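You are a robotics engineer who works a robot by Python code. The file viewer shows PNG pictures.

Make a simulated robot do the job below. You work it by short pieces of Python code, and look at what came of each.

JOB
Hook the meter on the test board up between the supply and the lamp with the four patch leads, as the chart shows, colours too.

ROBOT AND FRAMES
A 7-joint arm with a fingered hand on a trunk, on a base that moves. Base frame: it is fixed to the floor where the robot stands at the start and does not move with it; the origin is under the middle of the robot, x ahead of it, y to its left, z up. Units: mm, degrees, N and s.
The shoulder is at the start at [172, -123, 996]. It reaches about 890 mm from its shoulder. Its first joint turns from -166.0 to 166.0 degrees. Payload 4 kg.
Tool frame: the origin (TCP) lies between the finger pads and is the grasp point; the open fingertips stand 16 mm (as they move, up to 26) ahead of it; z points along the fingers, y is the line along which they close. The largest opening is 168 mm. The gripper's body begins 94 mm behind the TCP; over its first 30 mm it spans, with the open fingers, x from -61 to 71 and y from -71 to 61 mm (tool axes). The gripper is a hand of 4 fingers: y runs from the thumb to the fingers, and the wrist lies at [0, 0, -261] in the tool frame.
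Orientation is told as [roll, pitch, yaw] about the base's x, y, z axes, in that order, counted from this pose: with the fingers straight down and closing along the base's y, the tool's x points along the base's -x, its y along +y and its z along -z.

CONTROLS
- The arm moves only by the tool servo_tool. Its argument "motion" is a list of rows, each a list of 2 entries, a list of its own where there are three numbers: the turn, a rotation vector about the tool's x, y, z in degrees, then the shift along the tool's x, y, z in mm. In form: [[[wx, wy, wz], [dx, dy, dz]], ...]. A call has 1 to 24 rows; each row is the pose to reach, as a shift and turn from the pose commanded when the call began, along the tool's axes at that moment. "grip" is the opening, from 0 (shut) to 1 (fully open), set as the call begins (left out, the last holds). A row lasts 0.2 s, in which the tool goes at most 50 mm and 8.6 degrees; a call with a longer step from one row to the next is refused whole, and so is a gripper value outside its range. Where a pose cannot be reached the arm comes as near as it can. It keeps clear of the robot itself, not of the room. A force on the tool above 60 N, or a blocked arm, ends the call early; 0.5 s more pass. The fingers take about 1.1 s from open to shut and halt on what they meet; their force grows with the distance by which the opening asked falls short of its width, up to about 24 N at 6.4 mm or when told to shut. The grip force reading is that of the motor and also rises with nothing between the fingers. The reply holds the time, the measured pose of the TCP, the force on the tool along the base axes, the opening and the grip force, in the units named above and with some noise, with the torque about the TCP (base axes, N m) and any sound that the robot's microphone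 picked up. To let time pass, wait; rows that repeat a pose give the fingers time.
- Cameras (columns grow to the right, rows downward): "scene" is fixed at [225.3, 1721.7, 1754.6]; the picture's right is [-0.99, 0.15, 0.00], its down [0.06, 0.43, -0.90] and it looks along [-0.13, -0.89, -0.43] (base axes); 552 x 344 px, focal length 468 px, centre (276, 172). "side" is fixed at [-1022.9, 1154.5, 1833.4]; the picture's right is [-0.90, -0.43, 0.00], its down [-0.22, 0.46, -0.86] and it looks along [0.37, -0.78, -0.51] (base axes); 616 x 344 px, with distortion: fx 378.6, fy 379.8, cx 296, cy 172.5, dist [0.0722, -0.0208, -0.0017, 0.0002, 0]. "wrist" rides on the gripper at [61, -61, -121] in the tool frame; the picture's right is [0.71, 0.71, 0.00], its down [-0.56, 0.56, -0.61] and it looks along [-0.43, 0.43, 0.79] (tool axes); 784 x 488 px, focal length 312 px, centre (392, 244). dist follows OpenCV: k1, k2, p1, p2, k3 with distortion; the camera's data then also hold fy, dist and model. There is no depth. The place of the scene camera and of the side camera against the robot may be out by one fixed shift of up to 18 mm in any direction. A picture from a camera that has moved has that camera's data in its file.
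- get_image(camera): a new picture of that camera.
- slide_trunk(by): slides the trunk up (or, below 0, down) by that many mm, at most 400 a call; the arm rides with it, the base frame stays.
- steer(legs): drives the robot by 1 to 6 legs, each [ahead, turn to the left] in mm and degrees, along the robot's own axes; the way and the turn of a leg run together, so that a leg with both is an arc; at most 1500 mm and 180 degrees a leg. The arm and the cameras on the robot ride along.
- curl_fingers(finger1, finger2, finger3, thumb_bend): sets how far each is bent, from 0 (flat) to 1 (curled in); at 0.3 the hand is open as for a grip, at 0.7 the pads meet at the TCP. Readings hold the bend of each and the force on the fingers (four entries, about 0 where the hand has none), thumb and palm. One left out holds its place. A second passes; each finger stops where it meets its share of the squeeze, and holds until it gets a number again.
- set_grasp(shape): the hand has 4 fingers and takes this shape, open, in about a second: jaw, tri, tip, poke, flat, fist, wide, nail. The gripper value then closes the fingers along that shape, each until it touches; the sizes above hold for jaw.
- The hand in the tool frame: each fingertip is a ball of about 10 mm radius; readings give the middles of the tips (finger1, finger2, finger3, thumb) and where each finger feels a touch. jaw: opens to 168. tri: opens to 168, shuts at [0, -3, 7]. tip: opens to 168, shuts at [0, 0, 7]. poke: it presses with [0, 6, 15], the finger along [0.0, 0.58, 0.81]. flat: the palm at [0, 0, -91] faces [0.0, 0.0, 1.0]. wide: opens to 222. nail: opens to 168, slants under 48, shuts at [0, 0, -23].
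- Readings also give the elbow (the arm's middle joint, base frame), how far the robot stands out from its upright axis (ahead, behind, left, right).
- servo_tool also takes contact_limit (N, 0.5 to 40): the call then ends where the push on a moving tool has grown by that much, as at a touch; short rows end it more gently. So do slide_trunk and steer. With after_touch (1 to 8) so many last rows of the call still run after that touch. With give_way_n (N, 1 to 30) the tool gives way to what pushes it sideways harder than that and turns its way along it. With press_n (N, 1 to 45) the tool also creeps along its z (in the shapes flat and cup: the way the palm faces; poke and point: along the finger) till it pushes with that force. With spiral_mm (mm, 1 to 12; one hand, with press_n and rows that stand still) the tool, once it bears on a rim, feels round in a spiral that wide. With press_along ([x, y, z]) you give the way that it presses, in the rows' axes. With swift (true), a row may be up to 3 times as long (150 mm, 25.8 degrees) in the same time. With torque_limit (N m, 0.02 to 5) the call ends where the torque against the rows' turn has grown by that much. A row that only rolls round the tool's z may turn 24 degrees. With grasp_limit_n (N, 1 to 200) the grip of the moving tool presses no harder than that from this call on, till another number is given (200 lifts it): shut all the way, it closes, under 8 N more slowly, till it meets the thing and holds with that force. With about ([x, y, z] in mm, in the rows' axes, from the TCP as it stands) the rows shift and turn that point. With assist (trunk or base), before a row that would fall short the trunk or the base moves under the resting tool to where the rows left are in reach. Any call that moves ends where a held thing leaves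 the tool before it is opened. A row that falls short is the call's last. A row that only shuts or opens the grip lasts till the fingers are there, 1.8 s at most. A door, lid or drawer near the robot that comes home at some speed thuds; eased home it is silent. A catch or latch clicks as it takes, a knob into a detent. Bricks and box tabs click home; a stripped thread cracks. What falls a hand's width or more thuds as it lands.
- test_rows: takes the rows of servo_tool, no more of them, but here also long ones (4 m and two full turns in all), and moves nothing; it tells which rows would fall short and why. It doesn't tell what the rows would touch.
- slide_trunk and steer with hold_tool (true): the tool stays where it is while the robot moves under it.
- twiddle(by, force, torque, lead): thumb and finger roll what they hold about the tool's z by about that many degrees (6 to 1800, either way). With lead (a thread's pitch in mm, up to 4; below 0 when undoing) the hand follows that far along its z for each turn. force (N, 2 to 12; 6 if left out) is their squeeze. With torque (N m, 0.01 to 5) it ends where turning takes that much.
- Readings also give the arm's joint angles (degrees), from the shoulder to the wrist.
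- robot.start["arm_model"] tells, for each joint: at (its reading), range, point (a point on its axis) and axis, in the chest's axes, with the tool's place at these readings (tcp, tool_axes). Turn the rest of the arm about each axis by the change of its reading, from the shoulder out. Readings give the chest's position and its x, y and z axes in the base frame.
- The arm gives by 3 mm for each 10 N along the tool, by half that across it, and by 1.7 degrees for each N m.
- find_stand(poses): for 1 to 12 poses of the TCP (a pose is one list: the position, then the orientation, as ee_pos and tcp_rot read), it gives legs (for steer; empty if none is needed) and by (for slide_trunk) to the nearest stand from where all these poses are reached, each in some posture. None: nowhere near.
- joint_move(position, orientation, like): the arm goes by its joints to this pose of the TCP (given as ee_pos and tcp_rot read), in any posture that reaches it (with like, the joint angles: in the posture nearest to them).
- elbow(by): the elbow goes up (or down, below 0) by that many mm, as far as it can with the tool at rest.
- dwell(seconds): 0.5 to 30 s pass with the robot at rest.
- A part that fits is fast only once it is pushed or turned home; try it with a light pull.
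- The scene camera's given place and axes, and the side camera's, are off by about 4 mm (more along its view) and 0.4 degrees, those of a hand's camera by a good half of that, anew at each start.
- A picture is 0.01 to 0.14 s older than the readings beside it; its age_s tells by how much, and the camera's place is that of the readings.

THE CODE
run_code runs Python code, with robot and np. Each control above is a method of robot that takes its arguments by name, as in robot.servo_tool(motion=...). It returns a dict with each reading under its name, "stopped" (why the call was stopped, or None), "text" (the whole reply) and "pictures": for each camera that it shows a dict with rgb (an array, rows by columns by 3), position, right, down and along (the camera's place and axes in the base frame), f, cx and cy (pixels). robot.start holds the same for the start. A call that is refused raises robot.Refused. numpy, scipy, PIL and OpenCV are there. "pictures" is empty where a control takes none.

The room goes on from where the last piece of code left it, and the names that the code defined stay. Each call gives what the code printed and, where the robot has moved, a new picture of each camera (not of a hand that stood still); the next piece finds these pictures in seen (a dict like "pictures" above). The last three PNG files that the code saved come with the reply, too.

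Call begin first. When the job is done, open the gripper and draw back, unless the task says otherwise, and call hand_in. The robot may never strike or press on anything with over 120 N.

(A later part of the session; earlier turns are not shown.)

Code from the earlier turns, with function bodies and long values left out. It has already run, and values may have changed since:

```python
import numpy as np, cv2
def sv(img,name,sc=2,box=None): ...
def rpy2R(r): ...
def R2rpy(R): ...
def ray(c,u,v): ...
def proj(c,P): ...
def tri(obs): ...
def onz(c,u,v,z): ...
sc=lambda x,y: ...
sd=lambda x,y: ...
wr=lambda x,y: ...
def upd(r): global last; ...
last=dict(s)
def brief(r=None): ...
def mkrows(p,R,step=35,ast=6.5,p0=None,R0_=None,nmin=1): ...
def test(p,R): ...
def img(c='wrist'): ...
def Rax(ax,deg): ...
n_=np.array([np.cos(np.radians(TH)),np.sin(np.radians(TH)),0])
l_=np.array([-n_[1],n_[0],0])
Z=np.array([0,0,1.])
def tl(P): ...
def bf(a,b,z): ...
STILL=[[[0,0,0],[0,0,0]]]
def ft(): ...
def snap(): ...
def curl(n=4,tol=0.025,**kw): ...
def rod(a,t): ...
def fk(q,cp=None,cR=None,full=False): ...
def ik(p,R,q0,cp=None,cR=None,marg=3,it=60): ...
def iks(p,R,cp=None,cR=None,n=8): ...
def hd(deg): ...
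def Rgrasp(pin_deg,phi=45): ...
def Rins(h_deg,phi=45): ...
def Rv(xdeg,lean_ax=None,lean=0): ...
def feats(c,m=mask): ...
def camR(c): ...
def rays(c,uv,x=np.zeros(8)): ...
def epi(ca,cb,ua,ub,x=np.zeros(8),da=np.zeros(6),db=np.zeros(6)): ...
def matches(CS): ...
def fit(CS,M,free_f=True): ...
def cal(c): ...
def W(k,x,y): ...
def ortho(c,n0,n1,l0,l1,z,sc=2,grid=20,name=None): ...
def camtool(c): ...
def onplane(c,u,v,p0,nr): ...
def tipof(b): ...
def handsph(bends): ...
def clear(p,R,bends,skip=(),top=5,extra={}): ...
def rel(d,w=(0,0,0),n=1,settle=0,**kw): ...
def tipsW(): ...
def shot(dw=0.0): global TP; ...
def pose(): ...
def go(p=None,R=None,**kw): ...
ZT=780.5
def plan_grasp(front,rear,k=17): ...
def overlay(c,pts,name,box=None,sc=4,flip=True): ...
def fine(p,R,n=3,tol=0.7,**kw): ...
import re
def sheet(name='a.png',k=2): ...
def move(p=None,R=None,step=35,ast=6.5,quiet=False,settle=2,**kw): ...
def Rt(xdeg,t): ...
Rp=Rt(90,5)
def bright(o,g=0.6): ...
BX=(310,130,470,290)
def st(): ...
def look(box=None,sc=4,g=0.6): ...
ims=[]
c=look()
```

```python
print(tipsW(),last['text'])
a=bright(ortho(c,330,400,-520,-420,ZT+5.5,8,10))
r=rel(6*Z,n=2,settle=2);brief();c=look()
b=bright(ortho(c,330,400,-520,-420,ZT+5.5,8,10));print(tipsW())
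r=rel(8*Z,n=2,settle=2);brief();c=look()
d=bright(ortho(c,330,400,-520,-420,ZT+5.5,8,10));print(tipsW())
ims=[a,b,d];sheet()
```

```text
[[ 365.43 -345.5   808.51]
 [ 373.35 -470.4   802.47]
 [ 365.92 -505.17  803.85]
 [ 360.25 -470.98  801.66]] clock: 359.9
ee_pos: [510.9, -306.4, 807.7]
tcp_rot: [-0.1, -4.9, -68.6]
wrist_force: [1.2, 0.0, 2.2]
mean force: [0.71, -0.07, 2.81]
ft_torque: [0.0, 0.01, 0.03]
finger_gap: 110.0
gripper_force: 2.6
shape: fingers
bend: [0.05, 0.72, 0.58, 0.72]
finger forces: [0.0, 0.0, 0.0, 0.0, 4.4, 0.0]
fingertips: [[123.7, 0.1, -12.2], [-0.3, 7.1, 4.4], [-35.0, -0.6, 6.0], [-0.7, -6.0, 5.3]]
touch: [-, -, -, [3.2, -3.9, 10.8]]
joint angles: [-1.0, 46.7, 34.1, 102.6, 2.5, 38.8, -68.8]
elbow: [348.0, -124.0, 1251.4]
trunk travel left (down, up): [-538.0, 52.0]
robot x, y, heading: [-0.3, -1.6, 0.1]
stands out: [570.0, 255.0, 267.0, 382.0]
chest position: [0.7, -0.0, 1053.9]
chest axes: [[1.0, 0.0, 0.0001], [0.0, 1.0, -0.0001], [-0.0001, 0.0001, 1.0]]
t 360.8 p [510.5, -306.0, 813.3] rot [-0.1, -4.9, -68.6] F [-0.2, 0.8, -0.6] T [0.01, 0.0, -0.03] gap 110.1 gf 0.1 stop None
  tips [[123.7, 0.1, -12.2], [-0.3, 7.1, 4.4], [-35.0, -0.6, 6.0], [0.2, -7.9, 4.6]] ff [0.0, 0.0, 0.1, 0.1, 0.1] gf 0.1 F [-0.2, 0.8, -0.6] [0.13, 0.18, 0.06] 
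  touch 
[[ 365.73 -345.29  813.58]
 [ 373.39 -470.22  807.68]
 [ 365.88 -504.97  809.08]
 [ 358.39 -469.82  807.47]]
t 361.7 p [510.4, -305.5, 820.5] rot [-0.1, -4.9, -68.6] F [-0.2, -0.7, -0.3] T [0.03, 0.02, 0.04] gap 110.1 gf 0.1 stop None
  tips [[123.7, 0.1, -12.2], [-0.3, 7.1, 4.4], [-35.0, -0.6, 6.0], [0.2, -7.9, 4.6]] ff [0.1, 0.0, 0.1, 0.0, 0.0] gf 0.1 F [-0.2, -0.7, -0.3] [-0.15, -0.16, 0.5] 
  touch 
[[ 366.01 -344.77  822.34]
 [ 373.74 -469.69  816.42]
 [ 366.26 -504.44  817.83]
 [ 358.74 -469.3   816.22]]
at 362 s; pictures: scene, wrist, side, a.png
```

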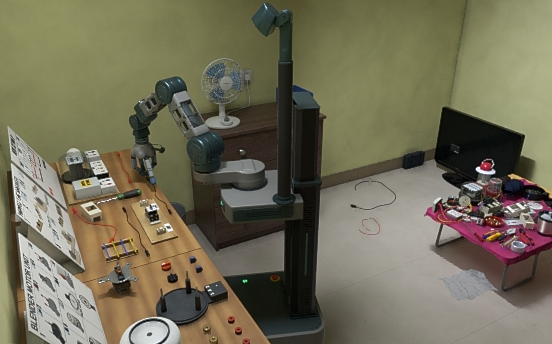

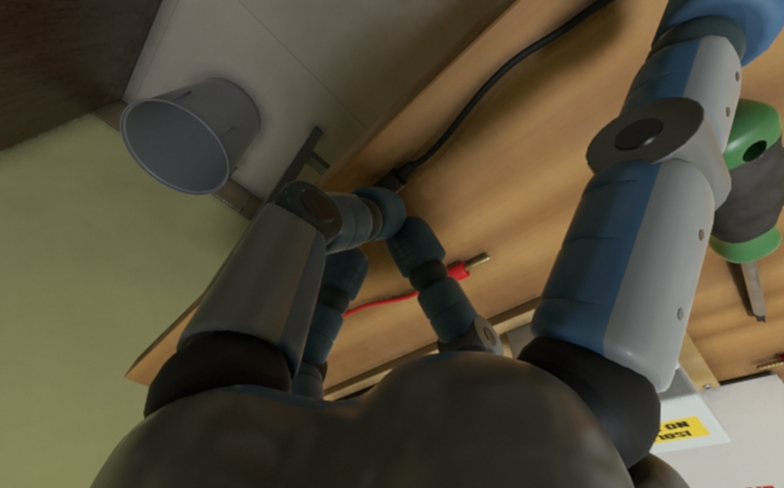

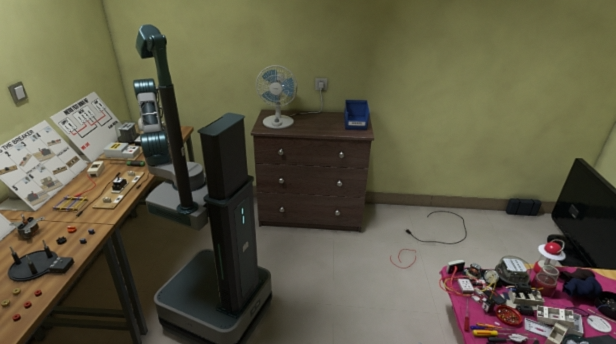

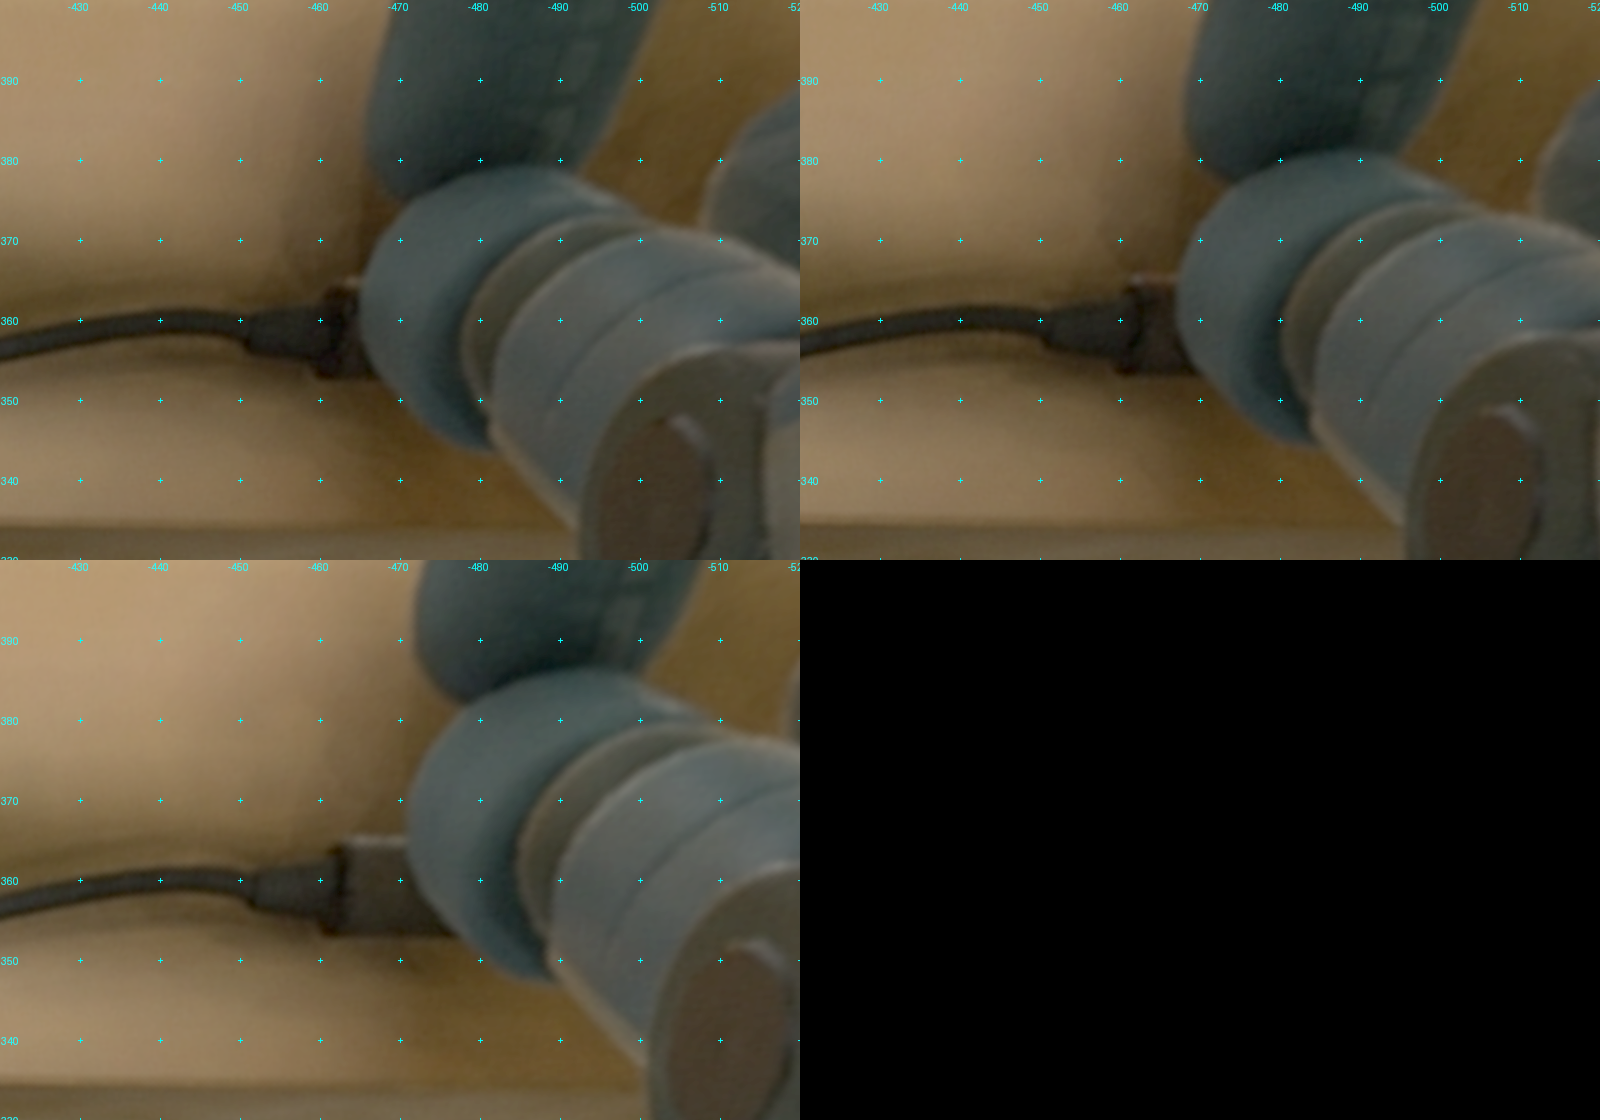

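```python
upd(robot.servo_tool(motion=STILL,grasp_limit_n=200))
curl(finger3=0.05,finger2=0.69,thumb_bend=0.69);upd(robot.dwell(seconds=0.7));ft()
c=fine(bf(359.5,-476,815),Rv(90))
r=rel(-18*Z,n=18,contact_limit=3);c=shot(0.5);st();print(tipsW()[[1,3]])
r=rel(-2*Z,n=2,settle=2);c=shot(0.5);st();print(tipsW()[[1,3]])
ims=[bright(ortho(c,330,400,-540,-430,ZT+5.5,6,10))]
for i in range(3):
    r=rel(-5*l_,n=4);print(tl(last['wrist_force']),tl(last['ee_pos']))
for i in range(3):
    upd(robot.dwell(seconds=0.7));print('rest',tl(last['mean force']),last['finger forces'])
c=shot();st();print(tipsW()[[1,3]])
ims.append(bright(ortho(c,330,400,-540,-430,ZT+5.5,6,10)));sheet()
```

```text
fingers gap 110.6 bend [0.05, 0.69, 0.05, 0.69] tips [[123.7, 0.1, -12.2], [0.3, 12.4, 6.7], [-124.1, 0.9, -14.0], [-0.6, -11.3, 5.4]] gf 0.0 [0.0, 0.1, 0.1, 0.0, 0.0, 0.1]
fingers gap 110.6 bend [0.05, 0.69, 0.05, 0.69] tips [[123.7, 0.1, -12.2], [0.3, 12.4, 6.7], [-124.1, 0.9, -14.0], [-0.6, -11.3, 5.4]] gf 0.0 [0.0, 0.0, 0.0, 0.0, 0.0, 0.0]
at [ 360.74 -475.65  817.1 ] err [1.24 0.35 2.1 ] F [0.3, 0.1, 0.9] q [  3.  44.  36.  97.   0.  48. -68.] 
  tips [[123.7, 0.1, -12.2], [0.1, 12.3, 8.0], [-124.1, 0.1, -12.1], [0.5, -10.6, 6.9]] ff [0.1, 2.4, 0.0, 0.0, 1.5] gf 1.9 F [0.1, 1.1, 2.3] [0.29, 0.28, 2.23] 
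  touch [-, [0.1, 5.8, 12.4], -, [-0.4, -5.4, 11.6]]
[[ 372.3  -475.01  792.74]
 [ 349.4  -474.65  793.86]]
  tips [[123.7, 0.1, -12.2], [-0.2, 11.1, 6.7], [-124.1, 0.1, -12.1], [-0.3, -12.2, 7.6]] ff [0.1, 1.8, 0.0, 0.0, 3.3] gf 2.8 F [-1.0, 0.3, 4.3] [-0.02, 0.34, 3.98] 
  touch [-, [-0.6, 7.2, 12.6], -, [-0.5, -5.0, 11.3]]
[[ 370.37 -475.66  793.31]
 [ 347.06 -475.79  792.45]]
[ 1.45 -0.13  2.3 ] [ 361.2  -479.92  800.5 ]
[ 0.75 -0.29  2.  ] [ 359.09 -485.43  798.7 ]
[0.46 0.36 0.1 ] [ 361.04 -489.82  798.9 ]
rest [ 0.47 -0.25  2.15] [0.1, 3.5, 0.0, 0.0, 3.5, 0.0]
rest [0.09 0.32 1.45] [0.0, 3.4, 0.0, 0.1, 3.2, 0.1]
rest [0.13 0.11 1.74] [0.0, 1.4, 0.1, 0.1, 2.1, 0.0]
  tips [[123.7, 0.1, -12.2], [-0.5, 10.3, 5.0], [-124.1, 0.1, -12.1], [0.0, -12.4, 8.2]] ff [0.0, 1.4, 0.1, 0.1, 2.1] gf 1.8 F [-0.5, -0.7, 3.3] [0.08, 0.15, 1.74] 
  touch [-, [-0.9, 3.0, 9.7], -, [0.1, -6.2, 11.2]]
[[ 370.92 -490.92  795.6 ]
 [ 348.21 -490.41  792.47]]
at 383 s; pictures: scene, wrist, side, a.png
```

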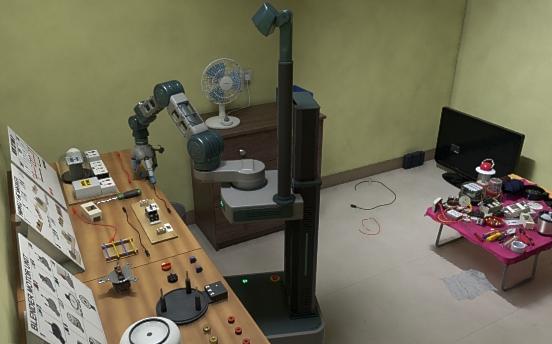

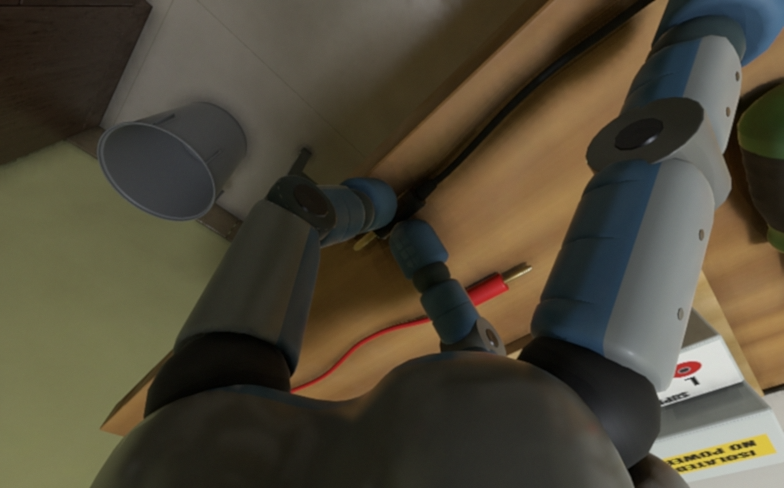

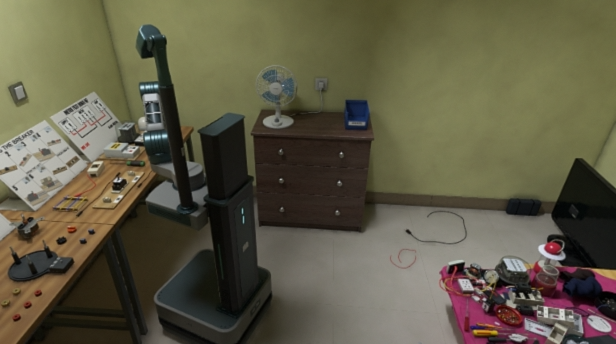

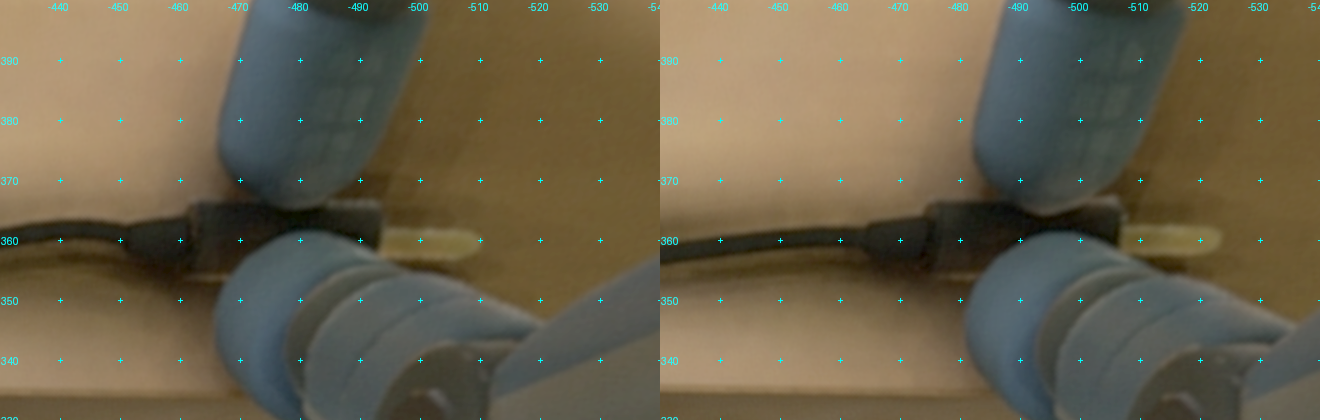

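```python
r=rel(45*Z,n=3,settle=1)
upd(robot.set_grasp(shape='nail'));upd(robot.servo_tool(motion=STILL*5,grip=22/168));upd(robot.dwell(seconds=1));ft()
Rn=Rt(68,-7);NP=np.array([0,0,-24.])
c=fine(bf(360,-490,ZT+30)-Rn@NP,Rn);print(tipsW())
BX=(290,150,490,330)
ims=[];c=look()
r=rel(-24*Z,n=24,contact_limit=2.5);c=shot(0.5);print(tipsW());c=look()
sheet()
```

```text
nail gap 21.5 bend [0.05, 0.73, 0.05, 0.5] tips [[123.7, 0.1, -12.2], [0.3, 20.2, -23.8], [-124.5, 0.0, -12.3], [0.2, -19.8, -23.1]] gf 0.1 [0.1, 0.0, 0.1, 0.1, 0.1, 0.0]
at [ 361.17 -487.82  786.68] err [ 0.08 -0.53 -0.  ] F [-0.1, -0.7, -0.6] q [  8.  43.  44.  90.  -7.  52. -44.] 
[[ 406.75 -375.49  814.16]
 [ 378.89 -497.86  810.33]
 [ 314.25 -603.75  783.41]
 [ 341.81 -482.87  809.62]]
  tips [[123.7, 0.1, -12.2], [0.3, 20.2, -23.8], [-124.5, 0.0, -12.3], [0.2, -19.8, -23.1]] ff [0.0, 0.0, 0.1, 0.0, 0.0] gf 0.1 F [-0.1, -0.7, -0.6] [-0.1, -0.43, -0.18] 
  touch 
[[ 406.59 -373.07  794.48]
 [ 378.9  -495.49  790.99]
 [ 314.34 -601.52  764.43]
 [ 341.14 -480.84  790.45]]
  tips [[123.7, 0.1, -12.2], [0.3, 20.2, -23.8], [-124.5, 0.0, -12.3], [-0.3, -20.3, -23.3]] ff [0.1, 0.1, 0.0, 0.0, 1.4] gf 0.0 F [-0.3, 0.2, 1.1] [-0.08, 0.06, 1.11] 
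  touch [-, -, -, [-6.5, -15.7, -12.1]]
at 398 s; pictures: scene, wrist, side, a.png
```

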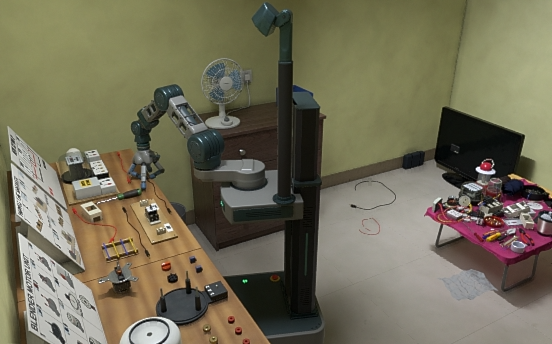

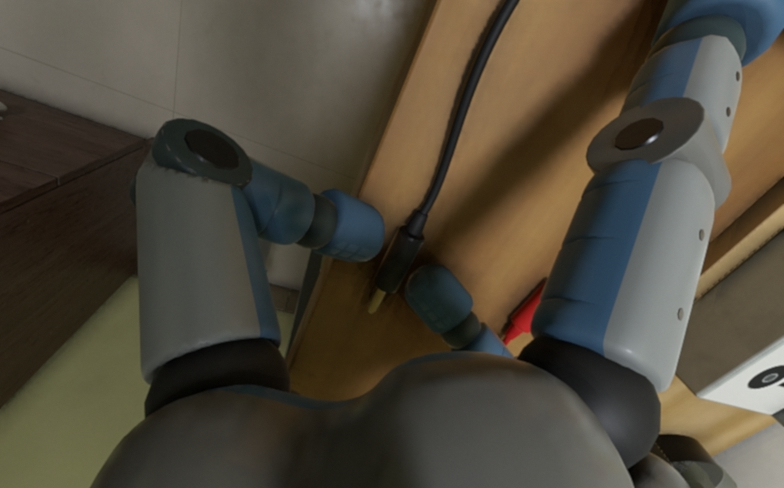

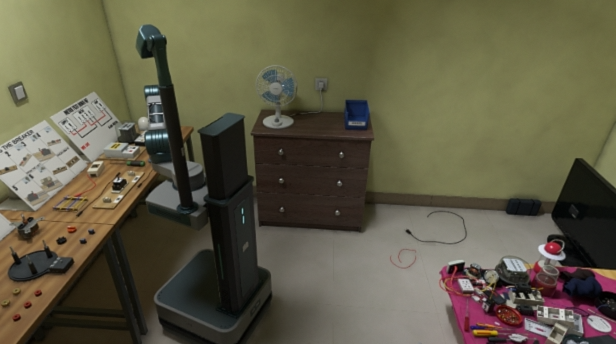

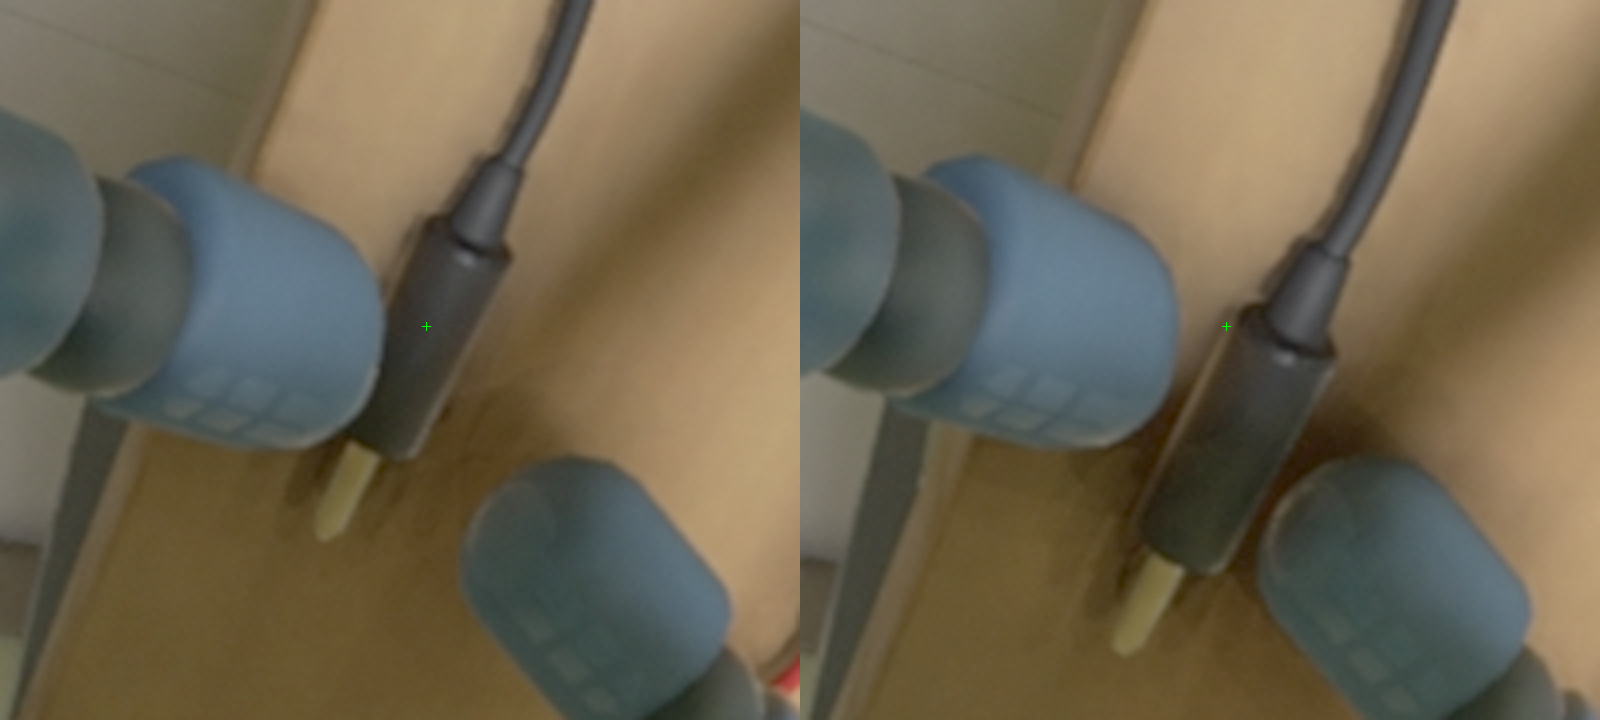

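```python
Rn=Rt(72,-11)
c=fine(bf(360,-491,ZT+15)-Rn@NP,Rn,contact_limit=3)
r=rel(-10*Z,n=10,contact_limit=2.5);ims=[];c=look();print(tipsW())
r=upd(robot.servo_tool(motion=STILL*2,grip=0,grasp_limit_n=5,press_n=3));brief();c=look();print(tipsW()[:,2])
r=rel(8*Z,n=1,settle=1);brief();c=look();print(tipsW()[:,2])
r=rel(12*Z+8*n_,n=2,settle=1);brief();c=look();print(tipsW()[:,2])
upd(robot.dwell(seconds=3));c=look()
upd(robot.dwell(seconds=5));c=look()
sheet(k=3)
```

```text
at [ 360.21 -487.14  771.66] err [-1.2  -0.49 -0.28] F [-1.5, -0.9, -0.3] q [ 11.  41.  48.  86. -11.  54. -46.] stopped in row 3: the force on the tool changed by as much as was asked; the commanded pose now lies on the row's line, as far along as the tool got
  tips [[123.7, 0.1, -12.2], [0.3, 20.2, -23.8], [-121.4, -1.0, -11.8], [-0.6, -19.1, -23.4]] ff [0.0, 0.1, 0.7, 0.0, 1.2] gf 0.0 F [-0.6, -0.3, 1.4] None 
  touch [-, -, [-102.8, 9.1, -32.1], [-6.2, -16.3, -13.2]]
[[ 399.2  -374.75  801.66]
 [ 377.9  -497.96  790.2 ]
 [ 319.55 -601.97  755.83]
 [ 340.49 -485.89  789.61]]
t 402.6 p [510.6, -326.7, 768.2] rot [0.2, 10.5, -88.2] F [-2.5, -2.1, 2.2] T [-0.06, -0.05, -0.37] gap 7.2 gf 5.0 stop None
  tips [[110.3, 0.6, -2.1], [0.1, 13.5, -24.5], [-116.1, 0.0, -7.5], [0.0, -11.8, -23.5]] ff [0.1, 3.8, 3.8, 0.0, 3.1] gf 5.0 F [-2.5, -2.1, 2.2] [-2.2, -1.79, 1.64] 
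  touch [-, [-2.4, 5.6, -22.6], [-97.2, 7.6, -29.0], [1.4, -5.0, -21.0]]
[789.07 790.95 752.98 789.93]
t 403.6 p [509.0, -326.8, 776.3] rot [0.1, 10.7, -88.5] F [-4.1, -2.6, 0.0] T [0.0, 0.01, -0.36] gap 5.4 gf 5.3 stop None
  tips [[102.7, -0.4, 3.2], [-0.6, 10.6, -24.7], [-108.7, 0.6, -0.9], [0.0, -11.8, -23.5]] ff [0.0, 2.2, 4.6, 0.1, 2.2] gf 5.3 F [-4.1, -2.6, 0.0] None 
  touch [-, [-3.7, 6.0, -15.2], [-94.1, 8.6, -20.9], [-1.3, -5.7, -14.9]]
[791.72 799.79 756.2  798.75]
t 404.3 p [513.2, -324.0, 785.9] rot [-0.3, 10.9, -89.4] F [-7.3, -3.7, -2.6] T [0.16, 0.1, -0.83] gap 4.8 gf 5.4 stop None
  tips [[102.0, 0.0, 3.0], [0.5, 10.6, -23.7], [-108.3, 1.1, -0.9], [0.5, -11.4, -24.3]] ff [0.1, 3.0, 8.7, 0.1, 2.9] gf 5.4 F [-7.3, -3.7, -2.6] None 
  touch [-, [-1.7, 5.9, -14.7], [-98.6, 5.5, -13.9], [-3.0, -5.6, -15.2]]
[802.17 809.16 766.27 809.86]
  tips [[102.0, 0.0, 3.0], [0.5, 10.6, -23.7], [-108.3, 0.5, -0.8], [0.5, -11.4, -24.3]] ff [0.0, 2.9, 8.5, 0.0, 2.9] gf 5.5 F [-8.4, -3.9, -1.5] [-7.76, -4.35, -1.84] 
  touch [-, [-1.4, 6.1, -14.7], [-99.6, 4.9, -12.6], [-2.3, -5.5, -14.2]]
  tips [[102.0, 0.0, 3.0], [0.4, 11.7, -22.7], [-108.3, 0.5, -0.8], [0.5, -11.4, -24.3]] ff [0.0, 3.6, 8.4, 0.0, 3.5] gf 4.5 F [-7.1, -4.6, -2.8] [-7.77, -4.32, -1.78] 
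  touch [-, [-2.2, 6.1, -13.2], [-98.9, 5.3, -13.1], [-1.2, -4.9, -14.9]]
at 412 s; pictures: scene, wrist, side
```

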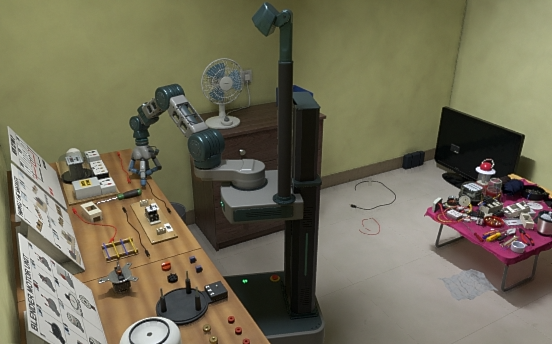

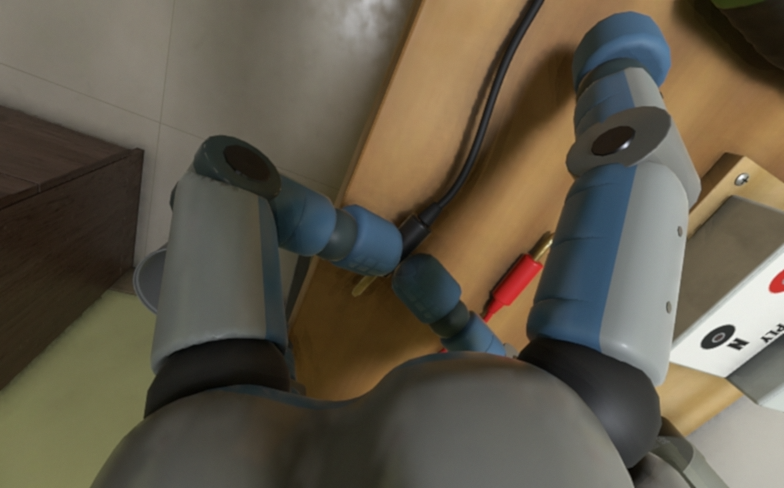

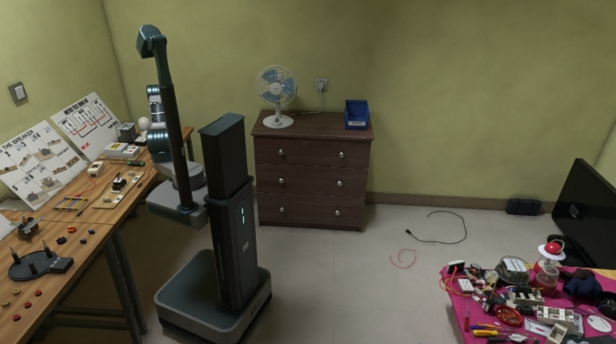

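```python
sheet('b.png',k=3)
ims=[]
r=rel(-8*n_+3*Z,n=2,settle=1);c=look()
r=rel(40*Z,n=4,settle=1);c=look();print(tipsW())
sheet()
sv(img('scene')['rgb'],'c.png',10,(110,130,190,200))
```

```text
tips [[102.0, 0.0, 3.0], [0.4, 11.7, -22.7], [-105.6, -0.5, 1.7], [0.5, -11.4, -24.3]] ff [0.0, 3.6, 2.7, 0.0, 3.6] gf 4.6 F [-2.8, -0.9, -0.7] None 
  touch [-, [-1.7, 6.4, -13.2], [-99.2, 7.0, -6.5], [-1.0, -4.6, -14.8]]
  tips [[109.9, -0.1, -1.5], [0.4, 11.1, -23.7], [-110.5, -0.1, -2.9], [0.5, -11.4, -24.3]] ff [0.0, 1.9, 0.1, 0.1, 2.0] gf 2.7 F [-0.4, -0.3, 0.3] None 
  touch [-, [-2.1, 6.1, -14.6], -, [-0.7, -6.5, -13.2]]
[[ 395.13 -383.97  850.33]
 [ 370.23 -493.45  851.66]
 [ 326.2  -589.49  810.49]
 [ 348.89 -486.31  852.28]]
at 415 s; pictures: scene, wrist, side, a.png, c.png
```

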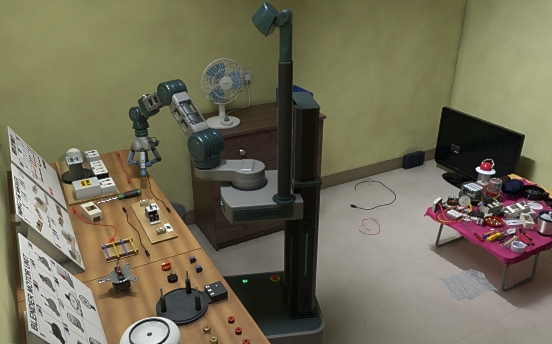

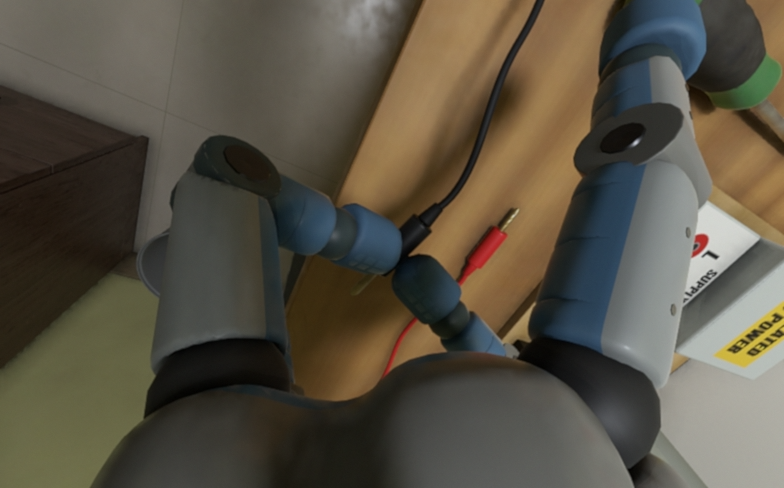

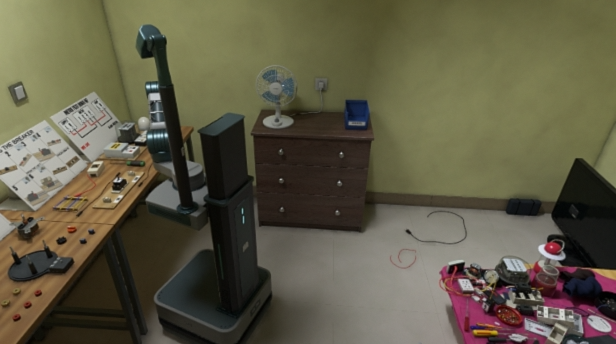

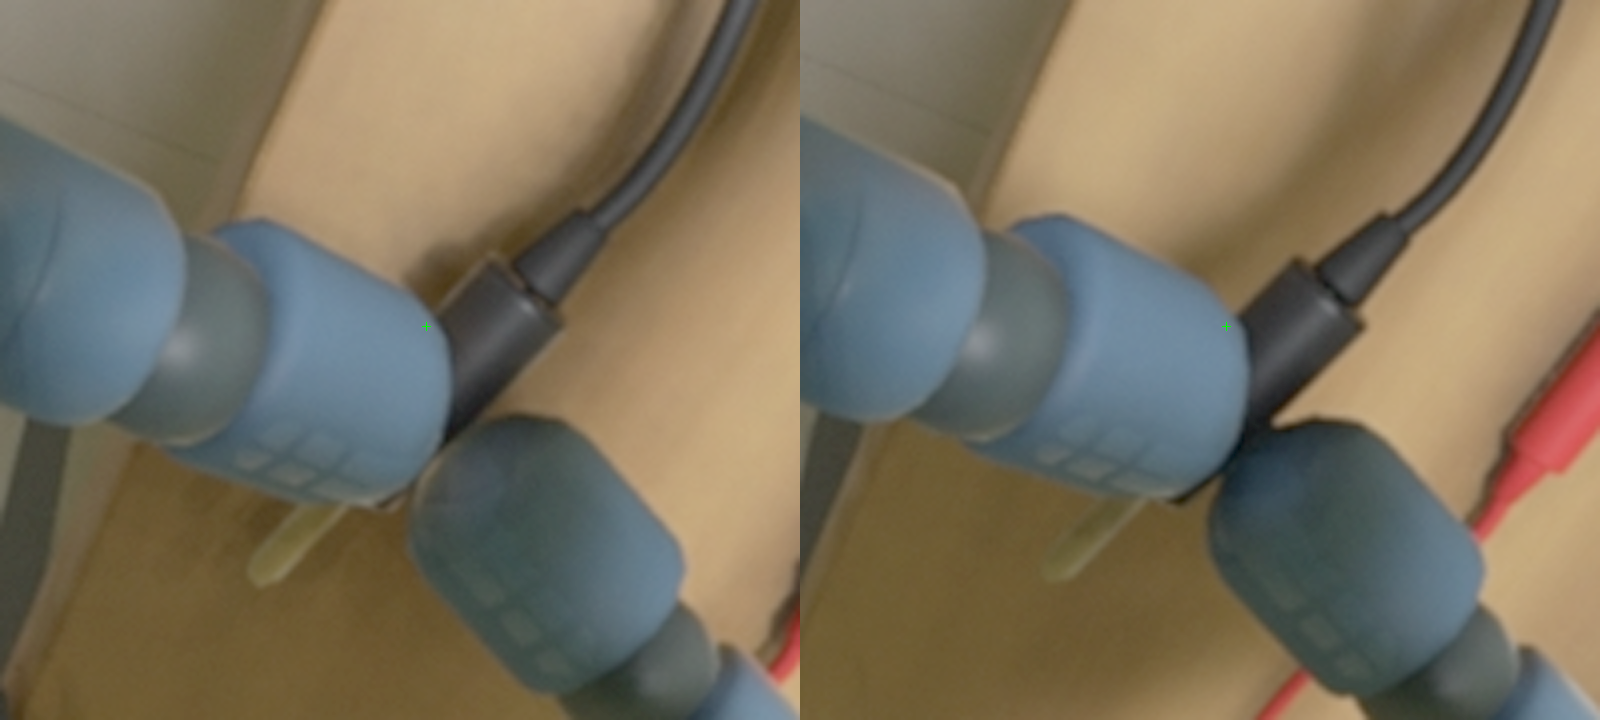

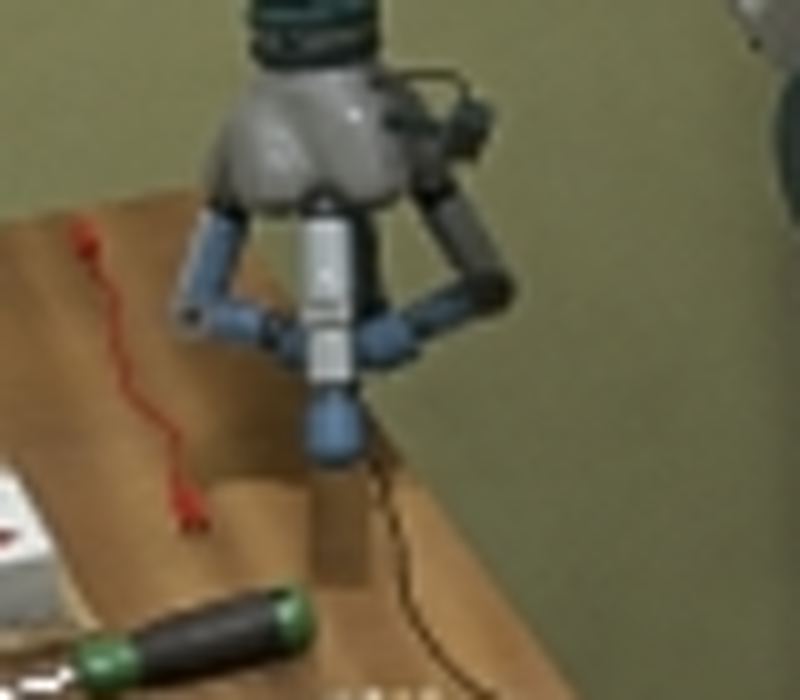

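```python
Rn=Rt(90,0)
c=go(bf(385,-490,835)-Rn@NP,Rn);ims=[];c=look()
for f in (10,16,200):
    upd(robot.servo_tool(motion=STILL*5,grip=0,grasp_limit_n=f));print(f,last['stopped']);c=look()
upd(robot.dwell(seconds=4));c=look()
sheet(k=3)
```

```text
at [ 384.4  -492.41  812.72] err [-0.6  -2.41  1.72] 0.2 F [0.4, 0.6, 1.2] q [  6.  38.  39.  92.   0.  49. -65.] 
  tips [[108.8, -0.2, -2.3], [0.4, 11.1, -23.7], [-108.7, -0.1, -1.3], [0.5, -11.4, -24.3]] ff [0.0, 2.6, 0.0, 0.0, 2.5] gf 2.8 F [0.4, 0.6, 1.2] [0.24, -0.28, -0.29] 
  touch [-, [-1.9, 5.9, -15.7], -, [-1.6, -6.3, -15.3]]
10 None
  tips [[104.9, 0.8, 1.8], [0.4, 11.1, -23.7], [-106.3, -0.3, -0.5], [0.3, -11.3, -22.2]] ff [0.1, 3.4, 0.0, 0.0, 3.4] gf 4.4 F [0.3, -0.6, 0.6] [-0.04, -0.16, -0.28] 
  touch [-, [-1.9, 6.2, -14.3], -, [-2.1, -4.1, -14.0]]
16 None
  tips [[97.1, 0.0, 5.1], [-0.3, 11.8, -23.0], [-98.0, -0.1, 4.3], [-0.1, -11.0, -24.1]] ff [0.0, 5.8, 0.0, 0.0, 5.8] gf 6.9 F [-0.6, 0.2, 1.0] [0.15, 0.01, -0.13] 
  touch [-, [-2.7, 6.9, -13.9], -, [-0.6, -4.9, -14.2]]
200 None
  tips [[97.1, 0.0, 5.1], [-0.3, 11.8, -23.0], [-98.0, -0.1, 4.3], [-0.1, -11.0, -24.1]] ff [0.0, 8.8, 0.0, 0.1, 8.8] gf 11.3 F [0.1, 0.0, 0.2] [-0.19, -0.13, -0.07] 
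  touch [-, [-1.7, 4.9, -13.7], -, [-0.9, -5.8, -15.2]]
  tips [[97.1, 0.0, 5.1], [1.2, 10.7, -22.8], [-98.0, -0.1, 4.3], [0.4, -11.9, -21.9]] ff [0.0, 9.2, 0.0, 0.0, 9.3] gf 10.2 F [-0.7, 0.3, 0.0] [0.13, -0.12, -0.22] 
  touch [-, [-2.2, 5.9, -14.0], -, [-0.8, -6.2, -14.3]]
at 424 s; pictures: scene, wrist, side
```

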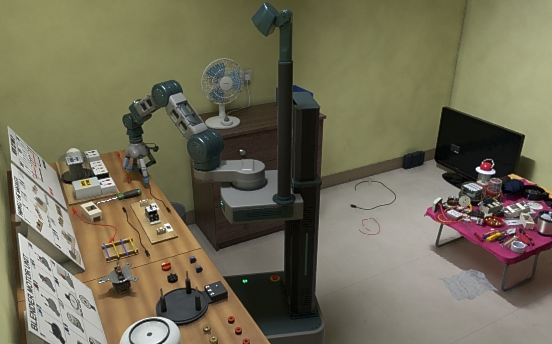

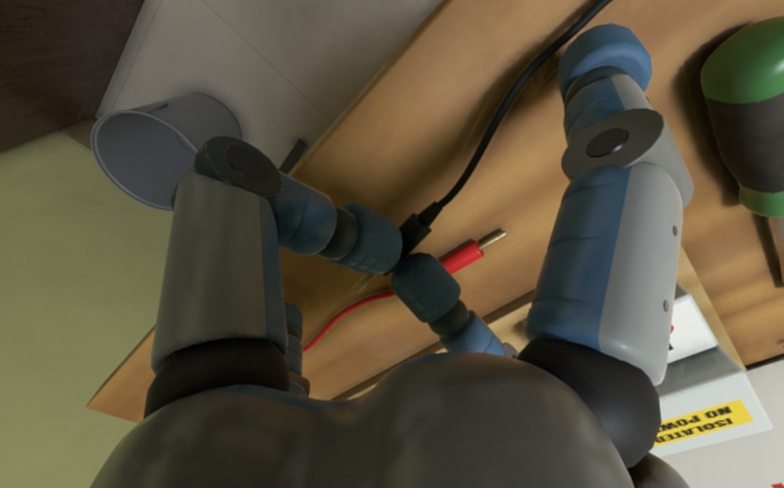

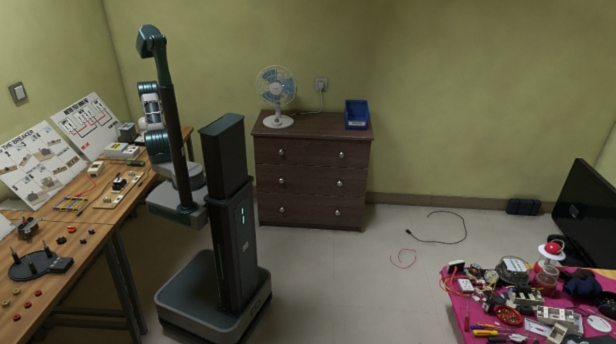

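```python
BX=(320,170,470,310)
ims=[];c=look()
upd(robot.curl_fingers(finger1=0.05,finger3=0.05));c=look()
upd(robot.dwell(seconds=3));c=look()
upd(robot.curl_fingers(finger2=0.92,thumb_bend=0.92));c=look()
upd(robot.dwell(seconds=3));c=look();print(last['bend'])
sheet(k=3)
```

```text
tips [[97.1, 0.0, 5.1], [1.2, 10.7, -22.8], [-98.0, -0.1, 4.3], [0.4, -11.9, -21.9]] ff [0.0, 9.2, 0.0, 0.0, 9.3] gf 10.2 F [-0.7, 0.3, 0.0] [0.13, -0.12, -0.22] 
  touch [-, [-2.2, 5.9, -14.0], -, [-0.8, -6.2, -14.3]]
  tips [[123.3, 0.5, -10.7], [0.0, 10.4, -25.1], [-121.7, -0.2, -11.5], [0.0, -11.9, -22.1]] ff [0.0, 9.6, 0.1, 0.1, 9.8] gf 9.5 F [0.2, 0.0, -0.3] [-0.21, -0.04, 0.17] 
  touch [-, [-1.1, 4.9, -14.5], -, [-1.1, -5.8, -13.2]]
  tips [[124.0, -0.5, -13.6], [0.0, 10.4, -25.1], [-123.4, -0.5, -13.3], [0.0, -11.9, -22.1]] ff [0.1, 9.6, 0.0, 0.0, 9.9] gf 9.3 F [0.2, -0.5, 0.0] [-0.03, 0.1, -0.08] 
  touch [-, [-0.9, 5.5, -14.9], -, [-1.3, -6.0, -13.0]]
  tips [[129.0, -0.7, -16.9], [0.7, 11.7, -17.1], [-123.4, -0.5, -13.3], [-0.6, -6.2, -12.7]] ff [0.0, 8.4, 0.0, 0.1, 9.3] gf 8.6 F [0.1, -0.3, -0.1] [-0.02, -0.24, -0.15] 
  touch [-, [-2.4, 7.3, -6.9], -, [-2.2, -2.9, -6.0]]
  tips [[129.0, -0.7, -16.9], [0.7, 11.7, -17.1], [-123.4, -0.5, -13.3], [-0.6, -6.2, -12.7]] ff [0.1, 8.5, 0.0, 0.1, 9.3] gf 8.7 F [0.7, 0.2, -0.3] [-0.07, 0.06, -0.12] 
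  touch [-, [-1.8, 8.9, -7.2], -, [-1.6, -2.2, -4.8]]
[0.0, 0.75, 0.05, 0.62]
at 432 s; pictures: scene, wrist, side, a.png
```

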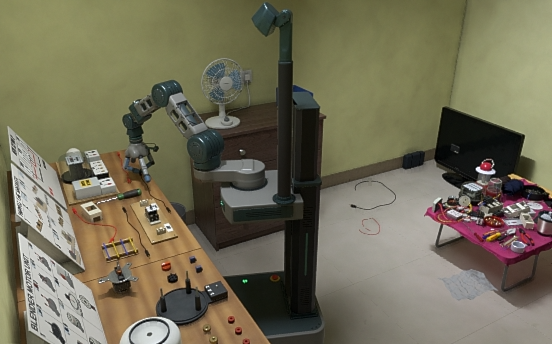

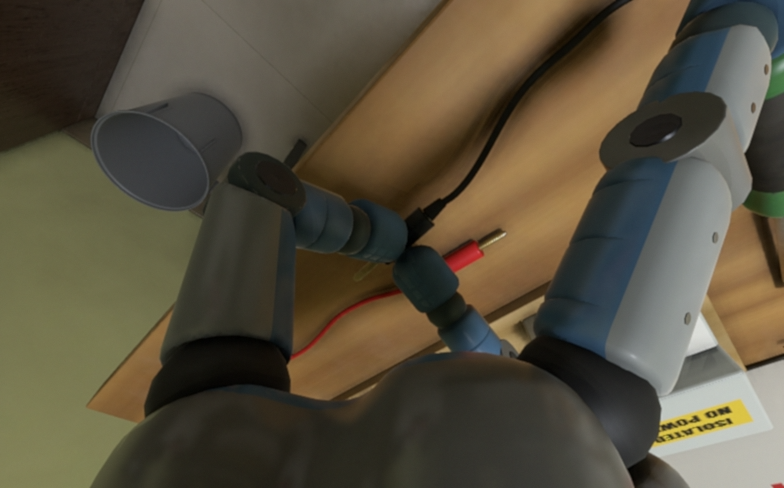

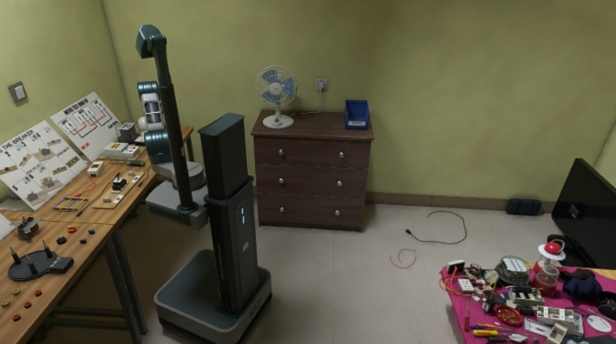

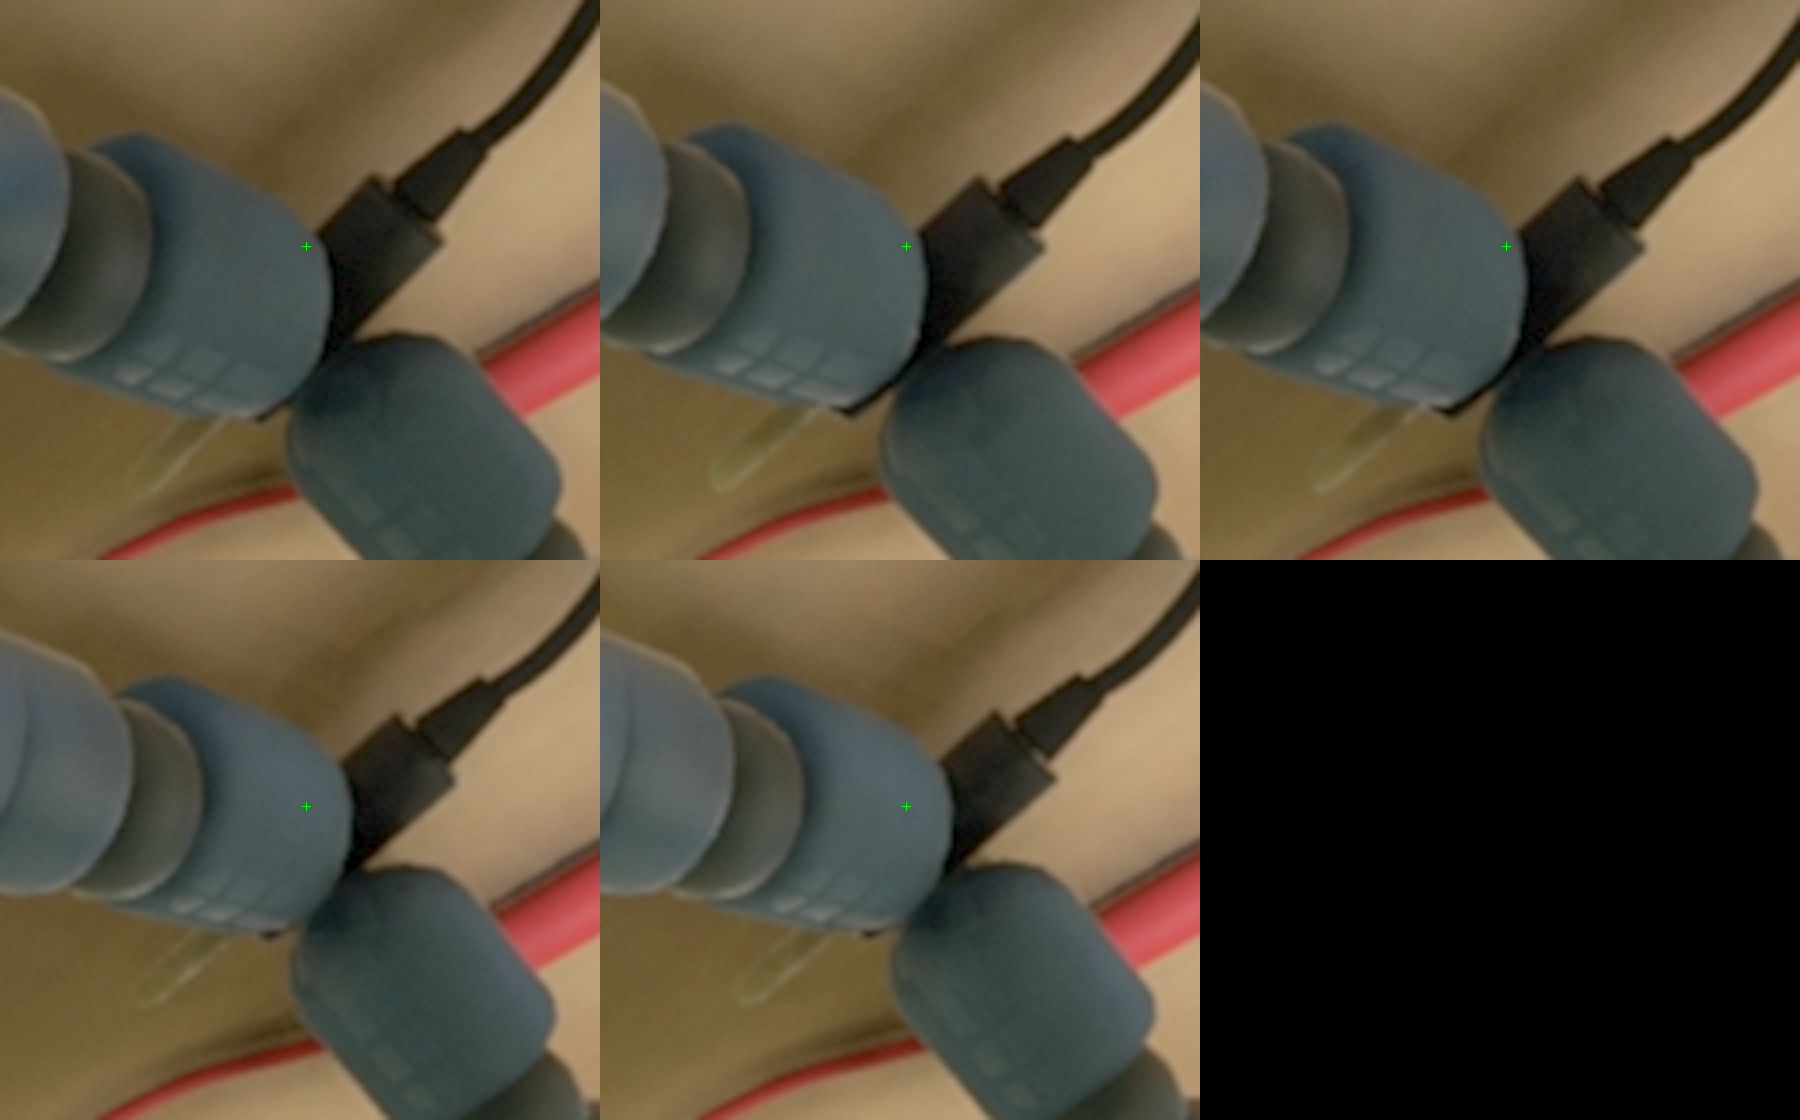

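```python
ims=[]
for b in (0.85,0.85,0.8,0.8,0.77,0.77):
    upd(robot.curl_fingers(finger2=b,thumb_bend=b));print(b,last['bend'],last['stopped']);c=look()
    if last['finger forces'][1]<1:break
sheet(k=3)
```

```text
0.85 [0.0, 0.73, 0.05, 0.67] None
  tips [[129.0, -0.7, -16.9], [1.1, 13.5, -10.5], [-123.4, -0.5, -13.3], [0.1, -3.5, -5.5]] ff [0.1, 6.8, 0.0, 0.0, 8.0] gf 7.5 F [-0.1, -0.2, 0.8] [-0.1, 0.04, -0.23] 
  touch [-, [-5.1, 9.0, -1.2], -, [-3.1, 1.8, 2.9]]
0.85 [0.0, 0.71, 0.05, 0.8] None
  tips [[129.0, -0.7, -16.9], [0.7, 15.3, -4.5], [-123.4, -0.5, -13.3], [-0.8, 0.5, -1.3]] ff [0.0, 0.0, 0.0, 0.1, 0.1] gf 0.0 F [0.2, -0.1, -0.3] [0.02, -0.06, -0.07] 
  touch
at 434 s; pictures: scene, wrist, side, a.png
```

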